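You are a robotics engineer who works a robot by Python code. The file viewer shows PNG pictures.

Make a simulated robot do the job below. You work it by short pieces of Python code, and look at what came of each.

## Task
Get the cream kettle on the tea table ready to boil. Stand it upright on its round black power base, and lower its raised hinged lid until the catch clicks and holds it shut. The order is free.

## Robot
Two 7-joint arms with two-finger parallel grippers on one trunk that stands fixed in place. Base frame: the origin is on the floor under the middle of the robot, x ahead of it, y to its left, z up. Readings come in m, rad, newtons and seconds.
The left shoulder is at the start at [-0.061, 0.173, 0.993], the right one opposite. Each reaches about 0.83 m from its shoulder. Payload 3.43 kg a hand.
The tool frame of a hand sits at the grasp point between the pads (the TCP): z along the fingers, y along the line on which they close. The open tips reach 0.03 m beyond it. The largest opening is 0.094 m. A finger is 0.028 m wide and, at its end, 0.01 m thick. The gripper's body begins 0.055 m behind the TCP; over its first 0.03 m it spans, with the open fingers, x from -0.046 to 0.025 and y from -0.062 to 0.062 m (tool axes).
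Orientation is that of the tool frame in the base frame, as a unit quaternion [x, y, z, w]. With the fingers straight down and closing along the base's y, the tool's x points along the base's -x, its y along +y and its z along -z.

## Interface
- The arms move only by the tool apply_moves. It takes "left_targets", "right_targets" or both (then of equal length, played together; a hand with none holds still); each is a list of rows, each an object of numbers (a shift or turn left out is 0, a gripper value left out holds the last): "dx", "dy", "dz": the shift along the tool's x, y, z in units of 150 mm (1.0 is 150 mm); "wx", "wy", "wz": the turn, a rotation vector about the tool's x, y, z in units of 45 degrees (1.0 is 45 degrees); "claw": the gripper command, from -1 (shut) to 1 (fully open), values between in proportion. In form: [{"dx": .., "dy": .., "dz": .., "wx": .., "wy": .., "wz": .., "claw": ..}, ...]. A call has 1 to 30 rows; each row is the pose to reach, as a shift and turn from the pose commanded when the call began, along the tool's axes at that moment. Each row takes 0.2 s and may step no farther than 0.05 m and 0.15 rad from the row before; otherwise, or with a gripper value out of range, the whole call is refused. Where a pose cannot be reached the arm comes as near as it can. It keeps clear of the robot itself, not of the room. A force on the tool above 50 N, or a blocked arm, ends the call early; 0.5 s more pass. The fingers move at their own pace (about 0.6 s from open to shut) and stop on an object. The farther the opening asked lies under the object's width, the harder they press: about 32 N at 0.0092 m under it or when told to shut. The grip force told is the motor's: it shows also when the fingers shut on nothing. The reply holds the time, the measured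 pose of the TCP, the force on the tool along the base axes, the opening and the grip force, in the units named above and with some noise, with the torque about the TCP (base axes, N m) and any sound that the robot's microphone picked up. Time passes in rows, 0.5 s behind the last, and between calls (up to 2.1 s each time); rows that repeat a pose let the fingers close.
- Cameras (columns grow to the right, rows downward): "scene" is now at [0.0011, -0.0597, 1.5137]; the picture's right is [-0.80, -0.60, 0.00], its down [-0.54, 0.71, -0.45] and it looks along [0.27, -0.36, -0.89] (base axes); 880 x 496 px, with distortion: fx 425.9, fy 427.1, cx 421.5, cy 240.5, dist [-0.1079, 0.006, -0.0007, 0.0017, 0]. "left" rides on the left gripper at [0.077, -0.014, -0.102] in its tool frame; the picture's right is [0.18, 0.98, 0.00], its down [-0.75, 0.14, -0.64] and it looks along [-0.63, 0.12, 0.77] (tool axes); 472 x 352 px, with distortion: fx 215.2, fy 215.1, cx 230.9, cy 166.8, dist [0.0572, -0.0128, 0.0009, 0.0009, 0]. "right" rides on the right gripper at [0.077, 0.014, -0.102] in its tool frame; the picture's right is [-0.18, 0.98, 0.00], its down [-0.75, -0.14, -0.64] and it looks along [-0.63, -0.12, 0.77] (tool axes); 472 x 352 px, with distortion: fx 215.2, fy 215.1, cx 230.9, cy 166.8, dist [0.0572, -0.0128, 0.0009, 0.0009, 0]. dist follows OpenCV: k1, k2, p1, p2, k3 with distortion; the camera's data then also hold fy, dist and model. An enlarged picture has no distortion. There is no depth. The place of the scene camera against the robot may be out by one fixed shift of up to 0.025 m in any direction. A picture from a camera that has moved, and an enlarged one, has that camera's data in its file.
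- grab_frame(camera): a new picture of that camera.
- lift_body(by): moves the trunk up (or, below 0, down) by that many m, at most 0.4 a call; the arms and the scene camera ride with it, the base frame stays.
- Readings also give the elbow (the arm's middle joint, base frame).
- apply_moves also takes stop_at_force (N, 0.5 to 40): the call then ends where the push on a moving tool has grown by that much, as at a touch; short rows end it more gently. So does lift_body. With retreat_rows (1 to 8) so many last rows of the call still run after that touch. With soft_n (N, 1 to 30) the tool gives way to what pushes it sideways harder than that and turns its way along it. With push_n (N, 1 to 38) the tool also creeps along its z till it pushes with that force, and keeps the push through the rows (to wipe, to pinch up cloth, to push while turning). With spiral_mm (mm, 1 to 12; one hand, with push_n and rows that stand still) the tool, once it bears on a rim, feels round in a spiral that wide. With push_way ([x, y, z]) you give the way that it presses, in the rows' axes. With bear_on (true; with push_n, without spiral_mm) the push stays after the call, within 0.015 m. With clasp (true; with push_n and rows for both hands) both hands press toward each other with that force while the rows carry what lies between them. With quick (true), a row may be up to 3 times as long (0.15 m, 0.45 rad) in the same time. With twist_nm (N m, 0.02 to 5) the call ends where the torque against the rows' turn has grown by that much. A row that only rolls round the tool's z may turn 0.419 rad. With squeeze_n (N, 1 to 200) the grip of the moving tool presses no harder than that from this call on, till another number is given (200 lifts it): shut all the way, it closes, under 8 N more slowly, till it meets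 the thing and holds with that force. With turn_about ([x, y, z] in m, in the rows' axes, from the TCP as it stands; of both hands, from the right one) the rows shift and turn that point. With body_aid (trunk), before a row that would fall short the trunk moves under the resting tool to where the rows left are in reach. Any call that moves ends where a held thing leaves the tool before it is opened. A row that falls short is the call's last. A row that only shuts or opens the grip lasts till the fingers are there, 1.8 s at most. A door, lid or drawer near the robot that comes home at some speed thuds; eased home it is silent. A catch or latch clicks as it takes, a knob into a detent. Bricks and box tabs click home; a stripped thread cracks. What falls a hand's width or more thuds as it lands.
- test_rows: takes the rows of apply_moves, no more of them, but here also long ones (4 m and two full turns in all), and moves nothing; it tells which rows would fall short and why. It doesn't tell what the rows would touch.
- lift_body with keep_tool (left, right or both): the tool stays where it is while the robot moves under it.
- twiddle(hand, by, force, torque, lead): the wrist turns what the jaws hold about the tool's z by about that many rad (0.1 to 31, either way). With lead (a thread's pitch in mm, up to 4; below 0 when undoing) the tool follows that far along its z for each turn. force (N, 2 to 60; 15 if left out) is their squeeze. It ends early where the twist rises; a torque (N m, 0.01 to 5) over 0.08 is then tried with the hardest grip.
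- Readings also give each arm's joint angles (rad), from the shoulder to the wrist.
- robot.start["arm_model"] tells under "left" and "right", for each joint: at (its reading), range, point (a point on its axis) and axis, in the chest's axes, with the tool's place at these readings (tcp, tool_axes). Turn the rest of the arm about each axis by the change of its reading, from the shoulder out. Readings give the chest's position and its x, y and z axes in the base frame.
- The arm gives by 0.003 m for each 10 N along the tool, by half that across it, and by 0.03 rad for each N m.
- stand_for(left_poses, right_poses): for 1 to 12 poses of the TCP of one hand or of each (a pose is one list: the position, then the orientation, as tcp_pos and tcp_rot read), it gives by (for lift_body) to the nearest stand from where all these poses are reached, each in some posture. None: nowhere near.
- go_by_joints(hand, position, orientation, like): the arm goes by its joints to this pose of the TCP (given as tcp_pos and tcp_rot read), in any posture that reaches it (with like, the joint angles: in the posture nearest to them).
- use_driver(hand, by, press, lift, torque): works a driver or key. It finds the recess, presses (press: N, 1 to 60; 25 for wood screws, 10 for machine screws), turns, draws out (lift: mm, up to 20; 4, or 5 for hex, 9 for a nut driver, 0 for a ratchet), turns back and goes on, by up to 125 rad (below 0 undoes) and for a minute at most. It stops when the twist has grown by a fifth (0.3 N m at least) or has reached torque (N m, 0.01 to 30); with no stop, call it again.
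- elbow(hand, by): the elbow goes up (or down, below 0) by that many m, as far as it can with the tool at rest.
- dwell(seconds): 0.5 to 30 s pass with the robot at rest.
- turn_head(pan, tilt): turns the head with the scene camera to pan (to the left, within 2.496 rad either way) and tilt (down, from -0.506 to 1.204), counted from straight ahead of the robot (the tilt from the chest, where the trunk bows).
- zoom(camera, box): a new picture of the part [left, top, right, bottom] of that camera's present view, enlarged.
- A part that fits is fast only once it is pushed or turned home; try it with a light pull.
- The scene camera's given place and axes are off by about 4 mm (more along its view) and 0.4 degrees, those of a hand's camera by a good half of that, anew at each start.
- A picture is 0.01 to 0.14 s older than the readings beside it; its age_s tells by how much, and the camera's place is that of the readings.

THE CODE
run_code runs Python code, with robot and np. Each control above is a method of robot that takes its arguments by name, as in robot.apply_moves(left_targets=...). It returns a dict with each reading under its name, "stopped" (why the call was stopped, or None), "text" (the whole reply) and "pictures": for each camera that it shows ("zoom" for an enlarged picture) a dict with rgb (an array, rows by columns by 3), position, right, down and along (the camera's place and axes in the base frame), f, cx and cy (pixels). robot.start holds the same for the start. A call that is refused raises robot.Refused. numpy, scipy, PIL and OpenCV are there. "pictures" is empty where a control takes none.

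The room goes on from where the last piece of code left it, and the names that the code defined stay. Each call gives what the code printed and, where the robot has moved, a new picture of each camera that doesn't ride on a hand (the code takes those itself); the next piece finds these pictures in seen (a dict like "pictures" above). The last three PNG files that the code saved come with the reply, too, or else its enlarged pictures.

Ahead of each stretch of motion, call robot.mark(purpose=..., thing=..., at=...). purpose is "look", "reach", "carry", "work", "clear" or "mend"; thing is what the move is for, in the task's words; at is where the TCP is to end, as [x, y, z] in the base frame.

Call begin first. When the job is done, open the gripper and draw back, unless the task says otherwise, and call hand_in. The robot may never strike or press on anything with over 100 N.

Request:
begin()

```text
The code runs in /workdir/runs/start0.
clock: 0.0
left_tcp_pos: [0.2954, -0.0285, 1.1876]
left_tcp_rot: [0.0, 1.0, -0.002, 0.0]
left_ft_force: [0.6, -1.5, -0.5]
left_wrist_torque: [-0.02, 0.04, 0.0]
left_finger_gap: 0.0938
left_finger_force: 0.1
left_joint angles: [-0.969, 0.412, -0.169, 1.045, -0.291, 1.826, 0.726]
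left_elbow: [0.082, 0.1497, 1.2825]
right_tcp_pos: [0.2039, -0.3014, 1.241]
right_tcp_rot: [0.0, 1.0, 0.0, 0.0]
right_ft_force: [-0.1, -0.8, 0.6]
right_wrist_torque: [-0.01, 0.01, 0.0]
right_finger_gap: 0.0942
right_finger_force: 0.0
right_joint angles: [0.55, -0.284, 0.476, 1.281, -0.216, 1.922, -0.199]
right_elbow: [-0.0565, -0.2392, 1.3092]
trunk travel left (down, up): [-0.271, 0.065]
chest position: [-0.0914, 0.0001, 0.9977]
chest axes: [[0.9886, -0.0002, -0.1506], [0.0002, 1.0, 0.0], [0.1506, 0.0, 0.9886]]
head pan, tilt: [-0.925, 1.103]
at 0 s; pictures: scene
```

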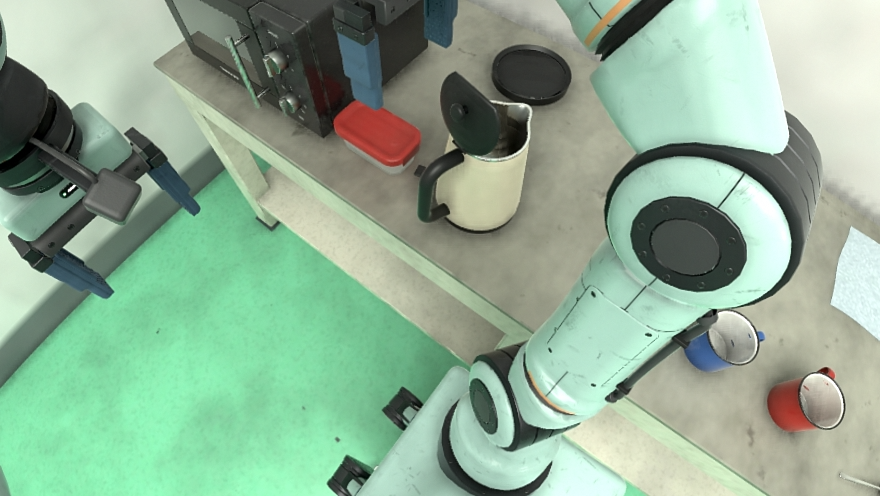

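```python
from PIL import Image
print(robot.start.keys())
for k,v in robot.start.items():
    if k not in('pictures','text'): print(k,v)
p=robot.start['pictures']['scene']; print({k:v for k,v in p.items() if k!='rgb'})
S0=p
def save(p,name,s=1):
    im=Image.fromarray(np.asarray(p['rgb']).astype(np.uint8))
    if s!=1: im=im.resize((int(im.width*s),int(im.height*s)),Image.LANCZOS)
    im.save(name)
z=robot.zoom(camera='scene',box=[390,30,610,250]); Z0=z['pictures']['zoom']; print({k:v for k,v in Z0.items() if k!='rgb'},Z0['rgb'].shape)
save(Z0,'z0.png')
r=robot.grab_frame(camera='right'); R0=r['pictures']['right']; save(R0,'r0.png',2); print({k:v for k,v in R0.items() if k!='rgb'})
r=robot.grab_frame(camera='left'); L0=r['pictures']['left']; save(L0,'l0.png',2)
```

```text
dict_keys(['stopped', 'text', 'clock', 'left_tcp_pos', 'left_tcp_rot', 'left_ft_force', 'left_wrist_torque', 'left_finger_gap', 'left_finger_force', 'left_joint angles', 'left_elbow', 'right_tcp_pos', 'right_tcp_rot', 'right_ft_force', 'right_wrist_torque', 'right_finger_gap', 'right_finger_force', 'right_joint angles', 'right_elbow', 'trunk travel left (down, up)', 'chest position', 'chest axes', 'head pan, tilt', 'pictures', 'arm_model'])
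stopped None
clock 0.0
left_tcp_pos [0.2954, -0.0285, 1.1876]
left_tcp_rot [0.0, 1.0, -0.002, 0.0]
left_ft_force [0.6, -1.5, -0.5]
left_wrist_torque [-0.02, 0.04, 0.0]
left_finger_gap 0.0938
left_finger_force 0.1
left_joint angles [-0.969, 0.412, -0.169, 1.045, -0.291, 1.826, 0.726]
left_elbow [0.082, 0.1497, 1.2825]
right_tcp_pos [0.2039, -0.3014, 1.241]
right_tcp_rot [0.0, 1.0, 0.0, 0.0]
right_ft_force [-0.1, -0.8, 0.6]
right_wrist_torque [-0.01, 0.01, 0.0]
right_finger_gap 0.0942
right_finger_force 0.0
right_joint angles [0.55, -0.284, 0.476, 1.281, -0.216, 1.922, -0.199]
right_elbow [-0.0565, -0.2392, 1.3092]
trunk travel left (down, up) [-0.271, 0.065]
chest position [-0.0914, 0.0001, 0.9977]
chest axes [[0.9886, -0.0002, -0.1506], [0.0002, 1.0, 0.0], [0.1506, 0.0, 0.9886]]
head pan, tilt [-0.925, 1.103]
arm_model {'left': {'at': [-0.96848, 0.41225, -0.1693, 1.04563, -0.29199, 1.82631, 0.72676], 'range': [[-2.25147, 2.25147], [-1.46608, 2.05949], [-2.56563, 2.56563], [0.03491, 2.56563], [-2.86234, 2.86234], [-2.00713, 2.00713], [-3.00197, 3.00197]], 'point': [[0.03, 0.1192, -0.1485], [0.03, 0.1734, 0.0], [0.0519, 0.1738, 0.0942], [0.1263, 0.1483, 0.3087], [0.1861, 0.1005, 0.3755], [0.323, -0.0295, 0.4484], [0.3336, -0.0296, 0.3792]], 'axis': [[0.0, 0.3429, 0.9394], [0.8241, 0.5322, -0.1943], [-0.227, -0.004, -0.9739], [0.7249, 0.6672, -0.1717], [-0.6766, 0.6425, -0.3598], [0.6568, 0.7474, 0.0995], [-0.151, 0.0011, 0.9885]], 'slides': [False, False, False, False, False, False, False], 'tcp': [0.354, -0.0297, 0.2457], 'tool_axes': [[-0.9885, -0.0002, -0.151], [0.0, 1.0, -0.0011], [0.151, -0.0011, -0.9885]]}, 'right': {'at': [0.54978, -0.28379, 0.47682, 1.2809, -0.21677, 1.92143, -0.19879], 'range': [[-2.25147, 2.25147], [-1.46608, 2.05949], [-2.56563, 2.56563], [0.03491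, 2.56563], [-2.86234, 2.86234], [-2.00713, 2.00713], [-3.00197, 3.00197]], 'point': [[0.03, -0.1192, -0.1485], [0.03, -0.1734, 0.0], [0.0069, -0.192, 0.0921], [-0.0127, -0.2401, 0.3146], [0.0511, -0.2629, 0.3903], [0.2249, -0.3004, 0.4871], [0.2354, -0.3004, 0.4179]], 'axis': [[0.0, 0.3429, -0.9394], [0.5225, 0.8009, 0.2924], [-0.2388, -0.1917, 0.952], [0.0886, 0.9719, 0.218], [0.8584, -0.1855, 0.4782], [0.1952, 0.9803, 0.0299], [0.1506, 0.0001, -0.9886]], 'slides': [False, False, False, False, False, False, False], 'tcp': [0.2557, -0.3004, 0.2844], 'tool_axes': [[-0.9886, 0.0, -0.1506], [0.0, 1.0, 0.0001], [0.1506, 0.0001, -0.9886]]}}
{'position': array([ 1.1000e-03, -5.9700e-02,  1.5137e+00]), 'right': array([-0.7987, -0.6017,  0.    ]), 'down': array([-0.5369,  0.7127, -0.4514]), 'along': array([ 0.2716, -0.3605, -0.8923]), 'f': 425.9, 'cx': 421.5, 'cy': 240.5, 'fy': 427.1, 'dist': array([-0.1079,  0.006 , -0.0007,  0.0017,  0.    ]), 'model': 'radial', 'age_s': 0.035}
{'position': array([ 1.1000e-03, -5.9700e-02,  1.5137e+00]), 'right': array([-0.7987, -0.6017,  0.    ]), 'down': array([-0.5369,  0.7127, -0.4514]), 'along': array([ 0.2716, -0.3605, -0.8923]), 'f': 920.3, 'cx': 261.5, 'cy': 476.2, 'age_s': 0.035} (497, 880, 3)
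{'position': array([ 0.1299, -0.2871,  1.3416]), 'right': array([ 1.847e-01,  9.828e-01, -1.000e-04]), 'down': array([ 0.7533, -0.1416,  0.6423]), 'along': array([ 0.6312, -0.1187, -0.7664]), 'f': 215.2, 'cx': 230.9, 'cy': 166.8, 'fy': 215.1, 'dist': array([ 0.0572, -0.0128,  0.0009,  0.0009,  0.    ]), 'model': 'radial', 'age_s': 0.025}
at 0 s; pictures: z0.png, r0.png, l0.png
```

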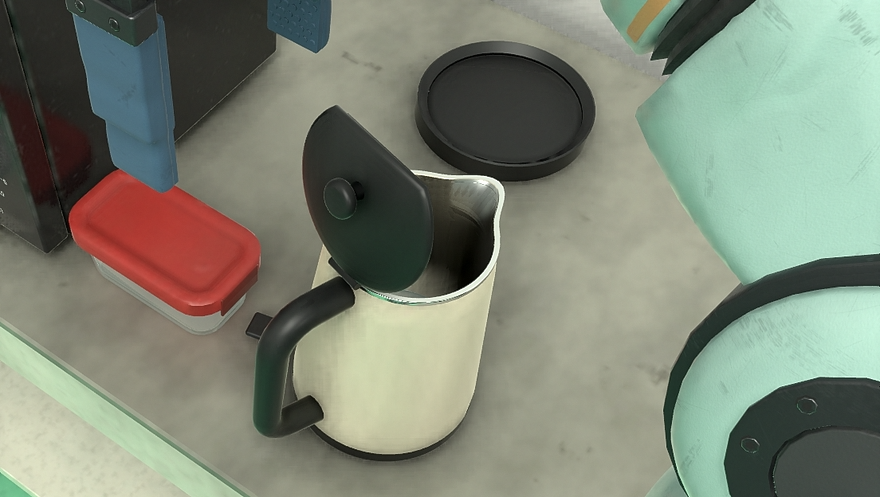

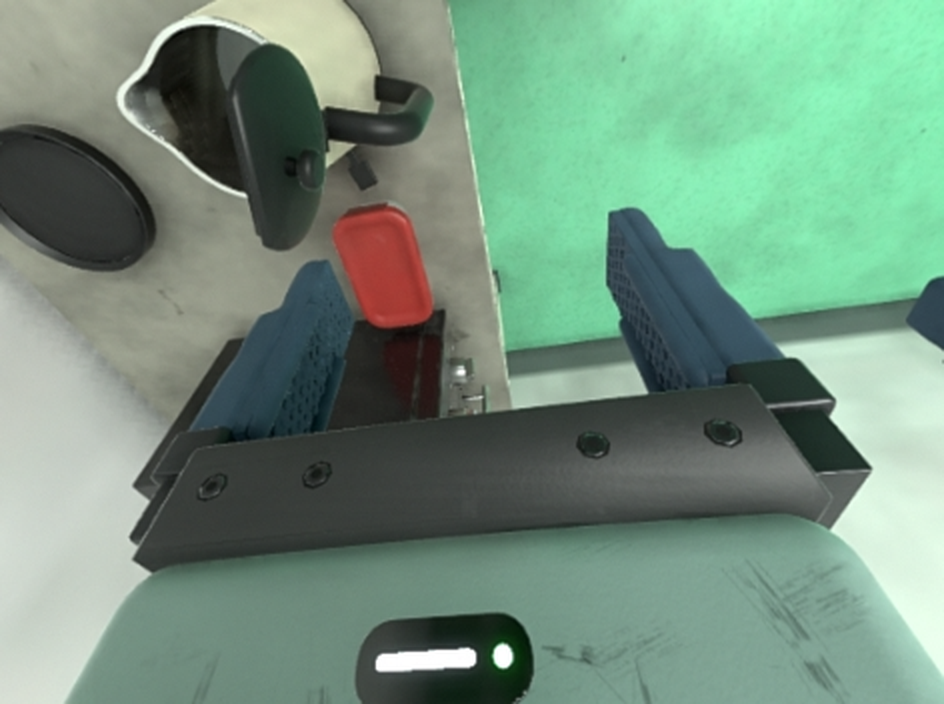

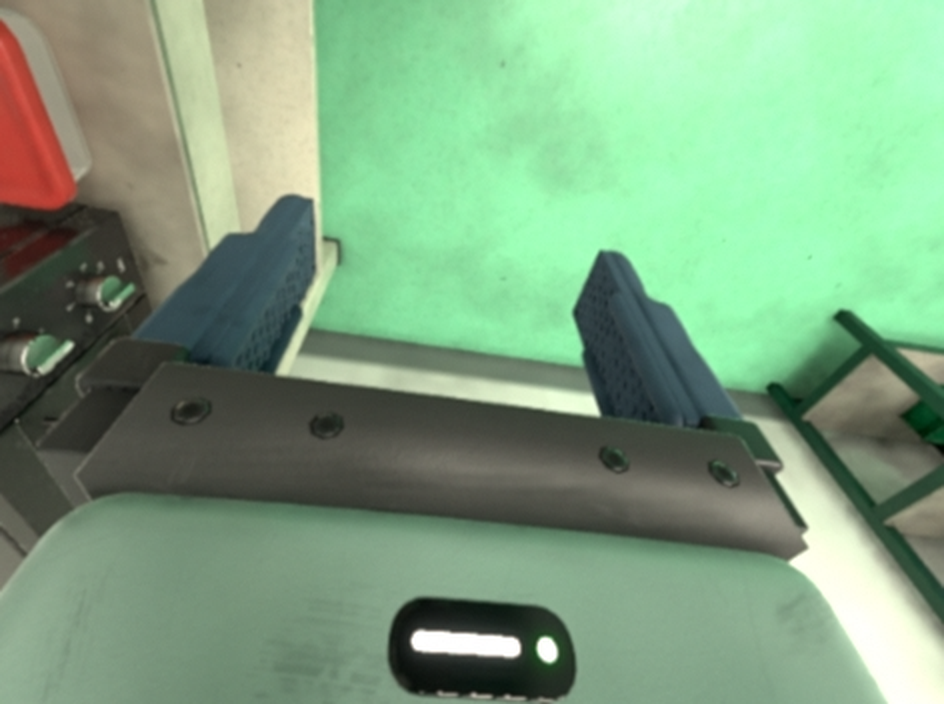

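```python
def zm(cam,box,name):
    z=robot.zoom(camera=cam,box=box)['pictures']['zoom']; save(z,name); print(name,{k:v for k,v in z.items() if k!='rgb'},z['rgb'].shape); return z
ZK=zm('scene',[395,60,555,240],'zk.png')
ZB=zm('scene',[480,35,585,115],'zb.png')
ZR=zm('right',[0,0,236,176],'zr.png')
```

```text
zk.png {'position': array([ 1.1000e-03, -5.9700e-02,  1.5137e+00]), 'right': array([-0.7987, -0.6017,  0.    ]), 'down': array([-0.5369,  0.7127, -0.4514]), 'along': array([ 0.2716, -0.3605, -0.8923]), 'f': 1145.3, 'cx': 291.9, 'cy': 498.5, 'age_s': 0.035} (497, 880, 3)
zb.png {'position': array([ 1.1000e-03, -5.9700e-02,  1.5137e+00]), 'right': array([-0.7987, -0.6017,  0.    ]), 'down': array([-0.5369,  0.7127, -0.4514]), 'along': array([ 0.2716, -0.3605, -0.8923]), 'f': 2430.4, 'cx': -214.4, 'cy': 1219.0, 'age_s': 0.035} (497, 880, 3)
zr.png {'position': array([ 0.1299, -0.2871,  1.3416]), 'right': array([ 1.847e-01,  9.828e-01, -1.000e-04]), 'down': array([ 0.7533, -0.1416,  0.6423]), 'along': array([ 0.6312, -0.1187, -0.7664]), 'f': 439.6, 'cx': 456.7, 'cy': 331.9, 'age_s': 0.025} (351, 472, 3)
at 0 s; pictures: zk.png, zb.png, zr.png
```

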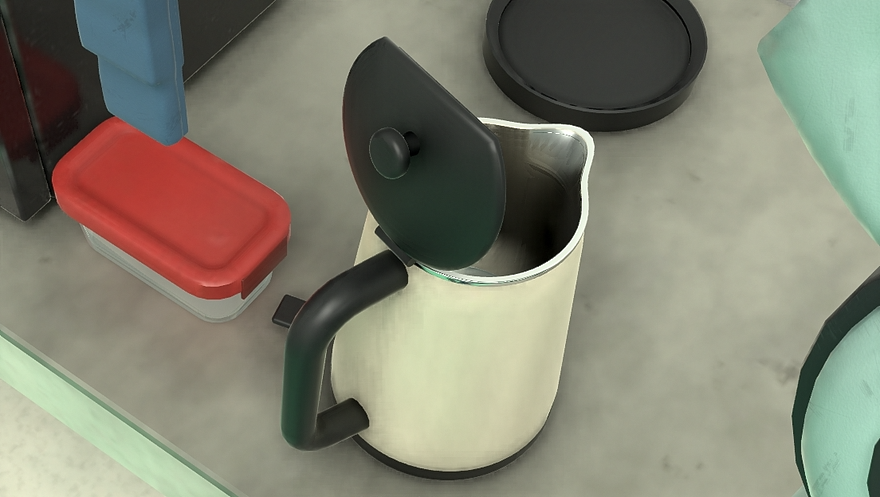

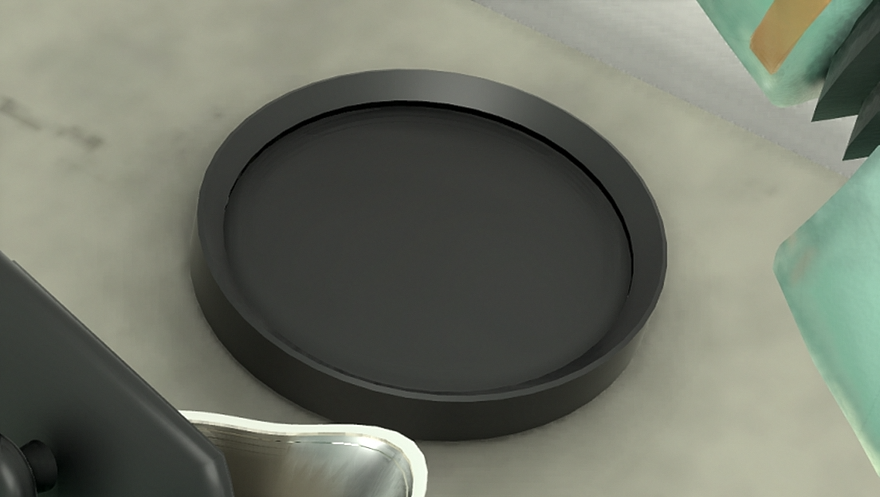

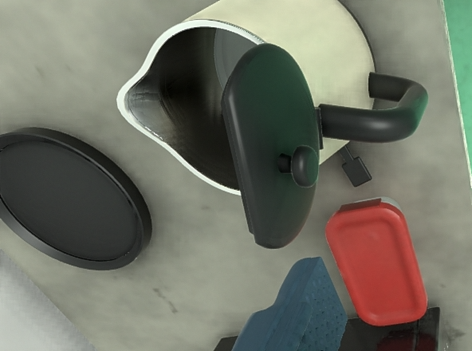

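```python
ZR1=zm('right',[40,0,170,130],'zr1.png'); save(ZR1,'zr1.png',2)
ZR2=zm('right',[125,15,235,110],'zr2.png'); save(ZR2,'zr2.png',2)
ZR3=zm('right',[0,50,110,145],'zr3.png'); save(ZR3,'zr3.png',2)
```

```text
zr1.png {'position': array([ 0.1299, -0.2871,  1.3416]), 'right': array([ 1.847e-01,  9.828e-01, -1.000e-04]), 'down': array([ 0.7533, -0.1416,  0.6423]), 'along': array([ 0.6312, -0.1187, -0.7664]), 'f': 596.8, 'cx': 574.0, 'cy': 449.7, 'age_s': 0.025} (351, 472, 3)
zr2.png {'position': array([ 0.1299, -0.2871,  1.3416]), 'right': array([ 1.847e-01,  9.828e-01, -1.000e-04]), 'down': array([ 0.7533, -0.1416,  0.6423]), 'along': array([ 0.6312, -0.1187, -0.7664]), 'f': 816.6, 'cx': 426.1, 'cy': 563.3, 'age_s': 0.025} (351, 472, 3)
zr3.png {'position': array([ 0.1299, -0.2871,  1.3416]), 'right': array([ 1.847e-01,  9.828e-01, -1.000e-04]), 'down': array([ 0.7533, -0.1416,  0.6423]), 'along': array([ 0.6312, -0.1187, -0.7664]), 'f': 813.0, 'cx': 876.3, 'cy': 430.3, 'age_s': 0.025} (351, 472, 3)
at 0 s; pictures: zr1.png, zr2.png, zr3.png
```

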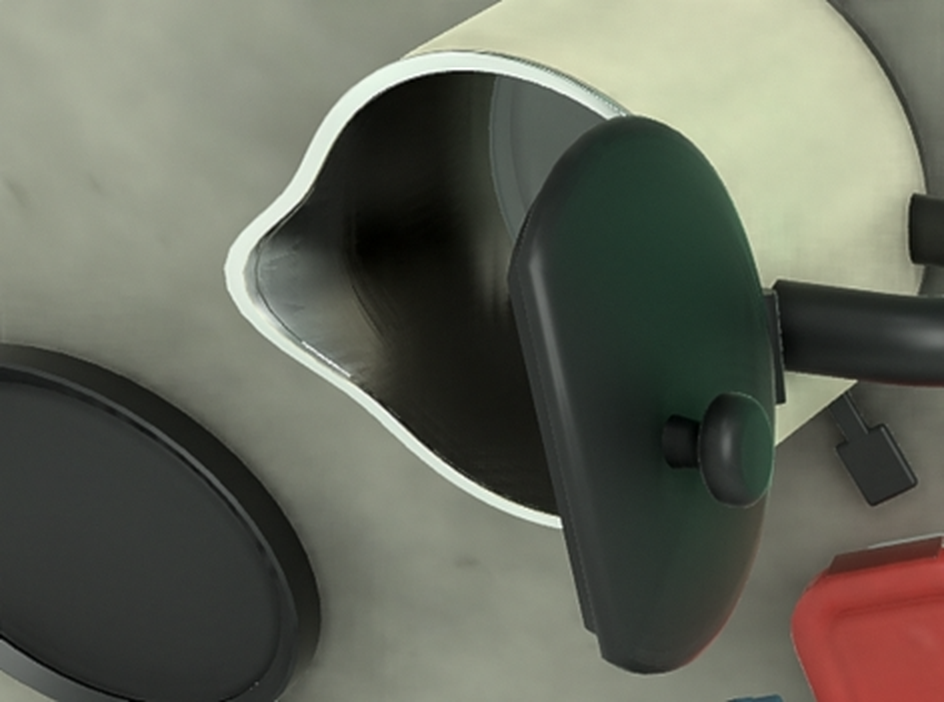

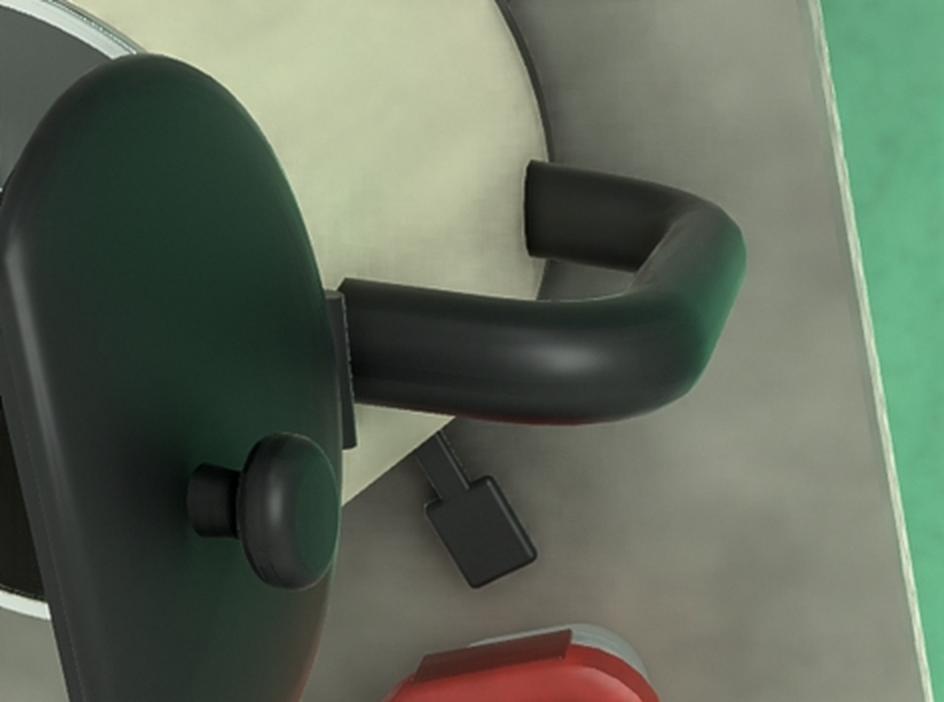

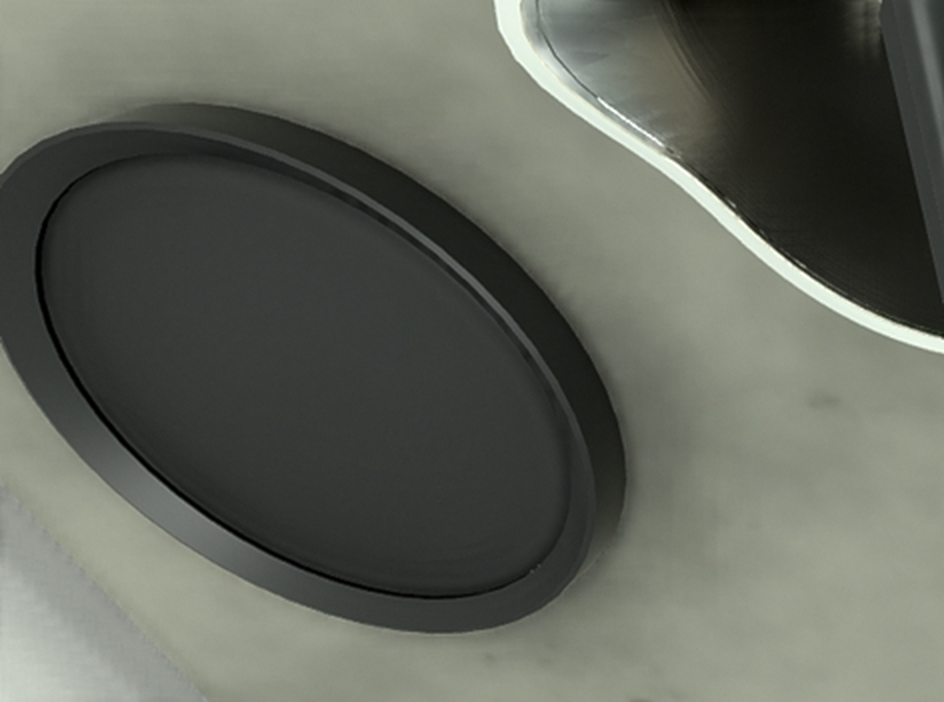

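```python
import cv2
from scipy.spatial.transform import Rotation as Rot
from scipy.optimize import least_squares
def axes(p): return np.array([p['right'],p['down'],p['along']],float)
def ray(p,u,v):
    if 'dist' in p and p.get('dist') is not None:
        K=np.array([[p['f'],0,p['cx']],[0,p.get('fy',p['f']),p['cy']],[0,0,1]])
        x,y=cv2.undistortPoints(np.array([[[u,v]]],float),K,np.array(p['dist'],float))[0,0]
    else: x,y=(u-p['cx'])/p['f'],(v-p['cy'])/p['f']
    d=axes(p).T@np.array([x,y,1.]); return np.array(p['position'],float),d/np.linalg.norm(d)
def proj(p,X,off=0):
    X=np.atleast_2d(X); c=(X-np.array(p['position'])-off)@axes(p).T
    x,y=c[:,0]/c[:,2],c[:,1]/c[:,2]
    if 'dist' in p and p.get('dist') is not None:
        k1,k2,p1,p2,k3=p['dist']; r2=x*x+y*y; g=1+k1*r2+k2*r2*r2
        x,y=x*g+2*p1*x*y+p2*(r2+2*x*x), y*g+p1*(r2+2*y*y)+2*p2*x*y
    return np.c_[p['f']*x+p['cx'],p.get('fy',p['f'])*y+p['cy']]
def tri(*rs):
    A=sum(np.eye(3)-np.outer(d,d) for o,d in rs); b=sum((np.eye(3)-np.outer(d,d))@o for o,d in rs)
    X=np.linalg.solve(A,b); return X,[round(float(np.linalg.norm(np.cross(X-o,d))),4) for o,d in rs]
def h(u,v): return (u-.5)/2,(v-.5)/2
np.set_printoptions(precision=4,suppress=True)
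pts={'knobtop':((ZK,387,153),(ZR2,*h(312,515))),
'spout':((ZK,590,131),(ZR1,*h(226,270))),
'lidcornerA':((ZK,386,38),(ZR1,*h(603,657))),
'lidcornerB':((ZK,496,139),(ZR1,*h(514,265))),
'switchtipA':((ZK,273,320),(ZR2,*h(537,555))),
'switchtipA2':((ZK,273,320),(ZR2,*h(476,587))),
'switchB':((ZK,286,294),(ZR2,*h(425,508))),
'hingeA':((ZK,377,230),(ZR2,*h(350,448))),
'handle top root':((ZK,397,267),(ZR2,*h(350,341))),
'handle bot root':((ZK,360,413),(ZR2,*h(530,208))),
}
for k,(a,b) in pts.items(): print(k,*tri(ray(*a),ray(*b)))
ZF=zm('scene',[320,0,480,120],'zf.png')
ZL=zm('scene',[0,120,220,310],'zl.png')
```

```text
knobtop [ 0.1839 -0.3652  1.1432] [0.0029, 0.0029]
spout [ 0.1459 -0.4911  1.0722] [0.0093, 0.0093]
lidcornerA [ 0.1974 -0.3815  1.1851] [0.0012, 0.0012]
lidcornerB [ 0.1477 -0.3861  1.1549] [0.0057, 0.0057]
switchtipA [ 0.2751 -0.4016  0.9046] [0.001, 0.001]
switchtipA2 [ 0.3066 -0.4425  0.8322] [0.0, 0.0]
switchB [ 0.261  -0.4149  0.9263] [0.01, 0.01]
hingeA [ 0.1971 -0.3855  1.0645] [0.0031, 0.0031]
handle top root [ 0.1851 -0.3869  1.043 ] [0.004, 0.004]
handle bot root [ 0.1937 -0.3803  0.8983] [0.0036, 0.0036]
zf.png {'position': array([ 0.0011, -0.0597,  1.5137]), 'right': array([-0.7987, -0.6017,  0.    ]), 'down': array([-0.5369,  0.7127, -0.4514]), 'along': array([ 0.2716, -0.3605, -0.8923]), 'f': 1638.2, 'cx': 528.1, 'cy': 963.4, 'age_s': 0.035} (497, 880, 3)
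zl.png {'position': array([ 0.0011, -0.0597,  1.5137]), 'right': array([-0.7987, -0.6017,  0.    ]), 'down': array([-0.5369,  0.7127, -0.4514]), 'along': array([ 0.2716, -0.3605, -0.8923]), 'f': 954.8, 'cx': 1229.0, 'cy': 315.4, 'age_s': 0.035} (497, 880, 3)
at 0 s; pictures: zf.png, zl.png
```

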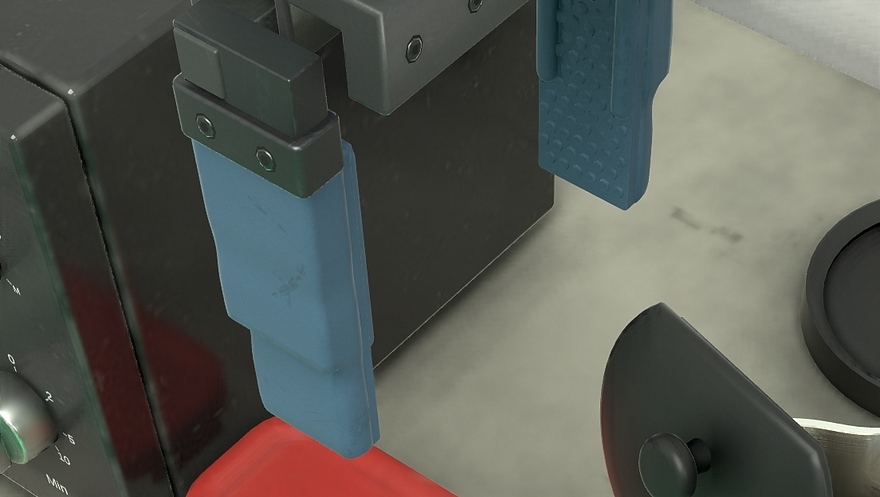

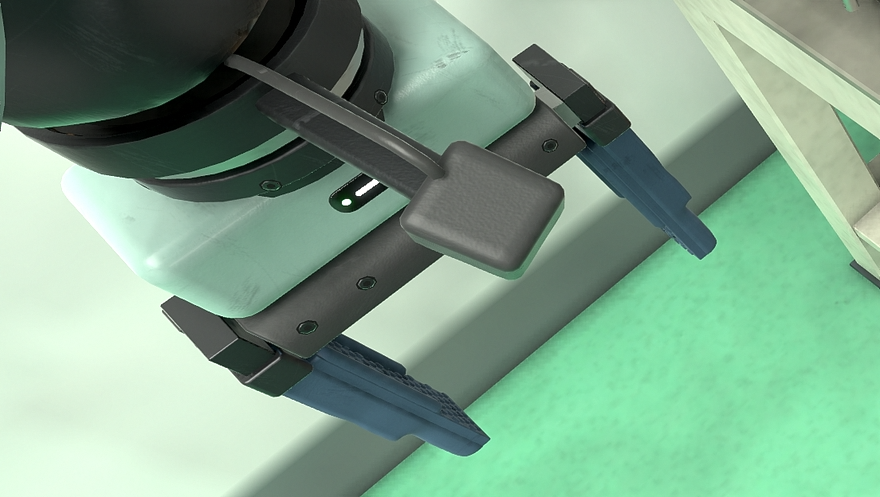

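```python
from PIL import ImageDraw
st=robot.start
def tipcorners(hand,st):
    P=np.array(st[hand+'_tcp_pos']);R=Rot.from_quat(st[hand+'_tcp_rot']).as_matrix();g=st[hand+'_finger_gap']/2
    out={}
    for sy in(1,-1):
        for sx in (1,-1):
            for o in(0,.01): out[(sy,sx,o)]=P+R@np.array([sx*.014,sy*(g+o),.03])
    return out
for Z,hand,n in((ZF,'right','zf.png'),(ZL,'left','zl.png'),(R0,'right','r0.png')):
    im=Image.fromarray(Z['rgb']).resize((Z['rgb'].shape[1]*2,Z['rgb'].shape[0]*2),Image.LANCZOS);d=ImageDraw.Draw(im)
    for k,X in tipcorners(hand,st).items():
        u,v=proj(Z,X)[0]; print(hand,k,X,round(u,1),round(v,1)); u=u*2+.5;v=v*2+.5;d.ellipse([u-3,v-3,u+3,v+3],fill='yellow' if k[2]==0 else 'red')
    im.save(n)
```

```text
right (1, 1, 0) [ 0.1899 -0.2543  1.211 ] 387.1 530.7
right (1, 1, 0.01) [ 0.1899 -0.2443  1.211 ] 360.4 556.8
right (1, -1, 0) [ 0.2179 -0.2543  1.211 ] 298.0 477.2
right (1, -1, 0.01) [ 0.2179 -0.2443  1.211 ] 271.0 502.3
right (-1, 1, 0) [ 0.1899 -0.3485  1.211 ] 616.6 306.7
right (-1, 1, 0.01) [ 0.1899 -0.3585  1.211 ] 638.8 285.0
right (-1, -1, 0) [ 0.2179 -0.3485  1.211 ] 530.4 261.4
right (-1, -1, 0.01) [ 0.2179 -0.3585  1.211 ] 553.0 240.5
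left (1, 1, 0) [0.2814 0.0183 1.1574] 522.4 487.4
left (1, 1, 0.01) [0.2814 0.0283 1.1574] 499.6 507.9
left (1, -1, 0) [0.3094 0.0183 1.1574] 479.7 445.4
left (1, -1, 0.01) [0.3094 0.0283 1.1574] 456.9 465.1
left (-1, 1, 0) [ 0.2814 -0.0755  1.1578] 716.6 312.7
left (-1, 1, 0.01) [ 0.2814 -0.0855  1.1578] 735.4 295.8
left (-1, -1, 0) [ 0.3094 -0.0755  1.1578] 673.7 277.5
left (-1, -1, 0.01) [ 0.3094 -0.0855  1.1578] 692.5 261.2
right (1, 1, 0) [ 0.1899 -0.2543  1.211 ] 301.3 96.5
right (1, 1, 0.01) [ 0.1899 -0.2443  1.211 ] 318.3 93.3
right (1, -1, 0) [ 0.2179 -0.2543  1.211 ] 300.2 135.1
right (1, -1, 0.01) [ 0.2179 -0.2443  1.211 ] 315.1 132.7
right (-1, 1, 0) [ 0.1899 -0.3485  1.211 ] 157.4 122.1
right (-1, 1, 0.01) [ 0.1899 -0.3585  1.211 ] 143.3 124.4
right (-1, -1, 0) [ 0.2179 -0.3485  1.211 ] 172.5 155.0
right (-1, -1, 0.01) [ 0.2179 -0.3585  1.211 ] 159.8 157.0
at 0 s; pictures: zf.png, zl.png, r0.png
```

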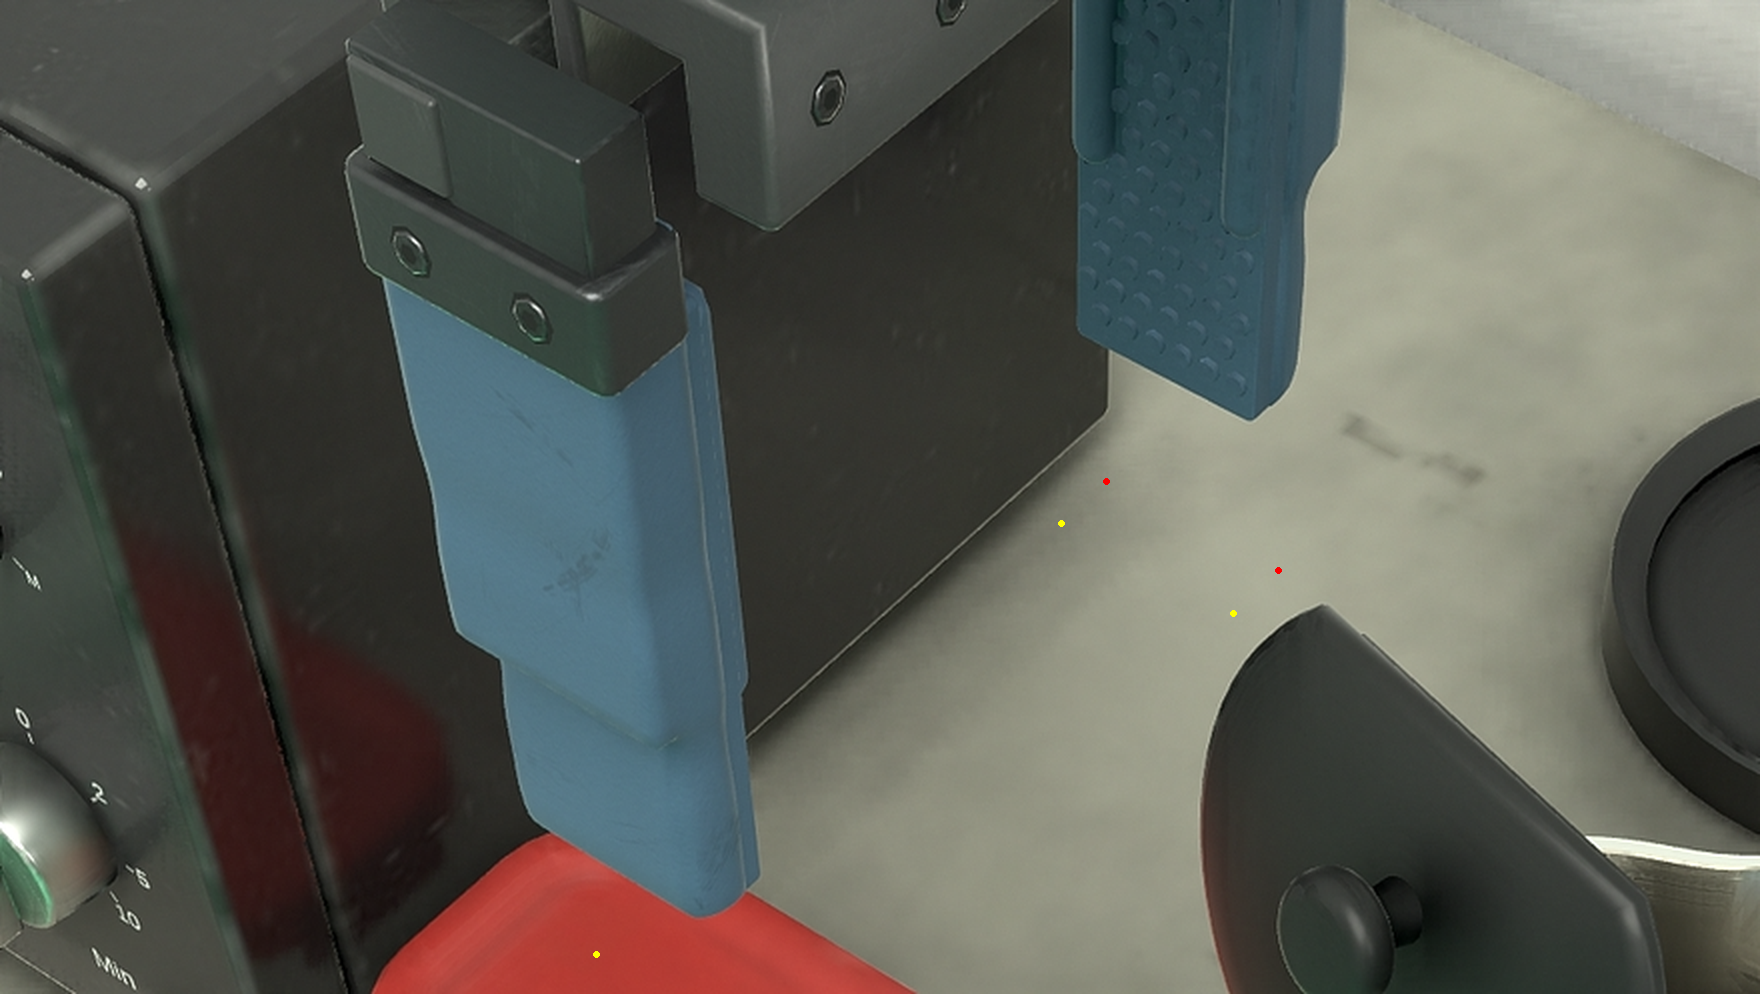

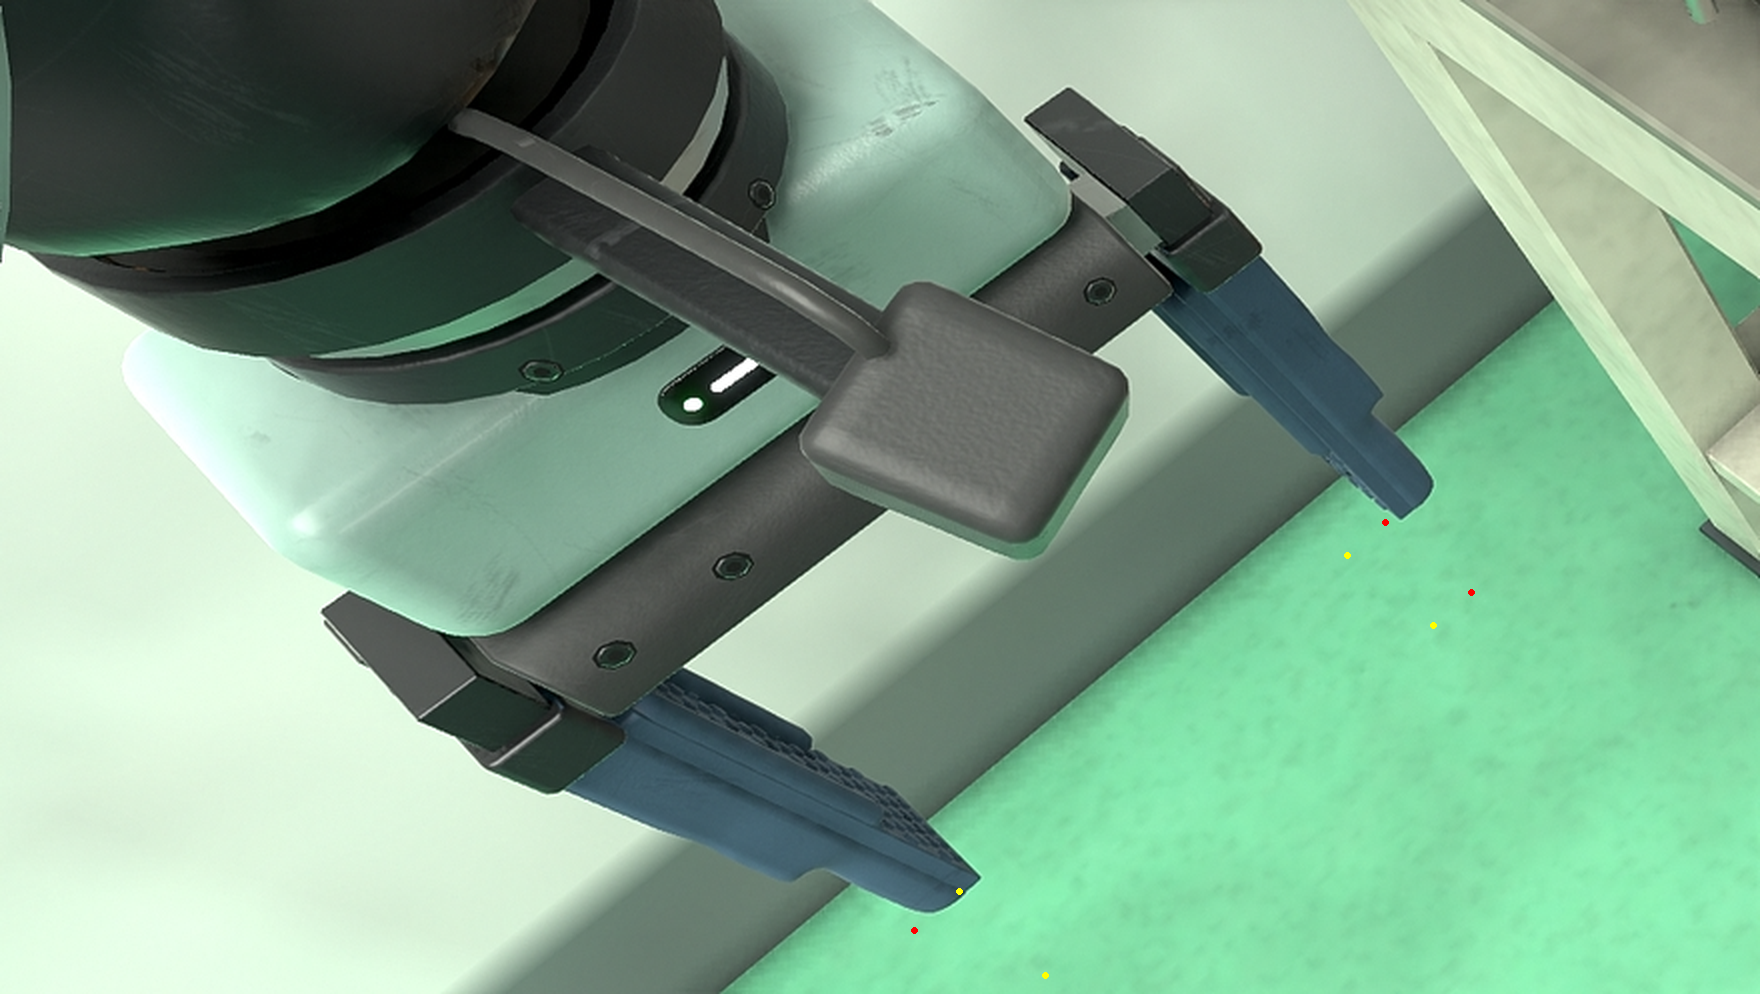

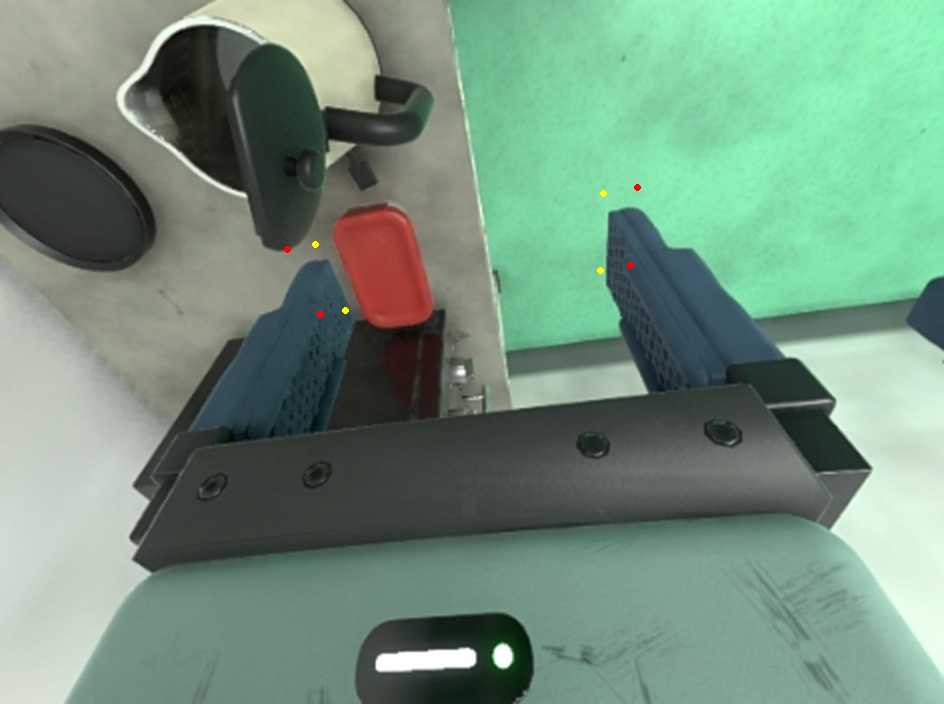

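```python
ZRF=zm('right',[140,80,340,190],'a.png'); save(ZRF,'a.png',3)
ZLF=zm('left',[130,80,330,190],'b.png'); save(ZLF,'b.png',3)
ZK2=zm('scene',[405,135,485,230],'c.png'); save(ZK2,'c.png',2)
```

```text
a.png {'position': array([ 0.1299, -0.2871,  1.3416]), 'right': array([ 0.1847,  0.9828, -0.0001]), 'down': array([ 0.7533, -0.1416,  0.6423]), 'along': array([ 0.6312, -0.1187, -0.7664]), 'f': 514.3, 'cx': 215.2, 'cy': 250.5, 'age_s': 0.025} (351, 472, 3)
b.png {'position': array([ 0.2191, -0.043 ,  1.2881]), 'right': array([-0.1846,  0.9828, -0.0005]), 'down': array([0.7545, 0.1419, 0.6408]), 'along': array([ 0.6299,  0.1179, -0.7677]), 'f': 514.2, 'cx': 238.3, 'cy': 250.6, 'age_s': 0.04} (351, 472, 3)
c.png {'position': array([ 0.0011, -0.0597,  1.5137]), 'right': array([-0.7987, -0.6017,  0.    ]), 'down': array([-0.5369,  0.7127, -0.4514]), 'along': array([ 0.2716, -0.3605, -0.8923]), 'f': 2215.5, 'cx': 316.8, 'cy': 551.6, 'age_s': 0.035} (497, 880, 3)
at 0 s; pictures: a.png, b.png, c.png
```

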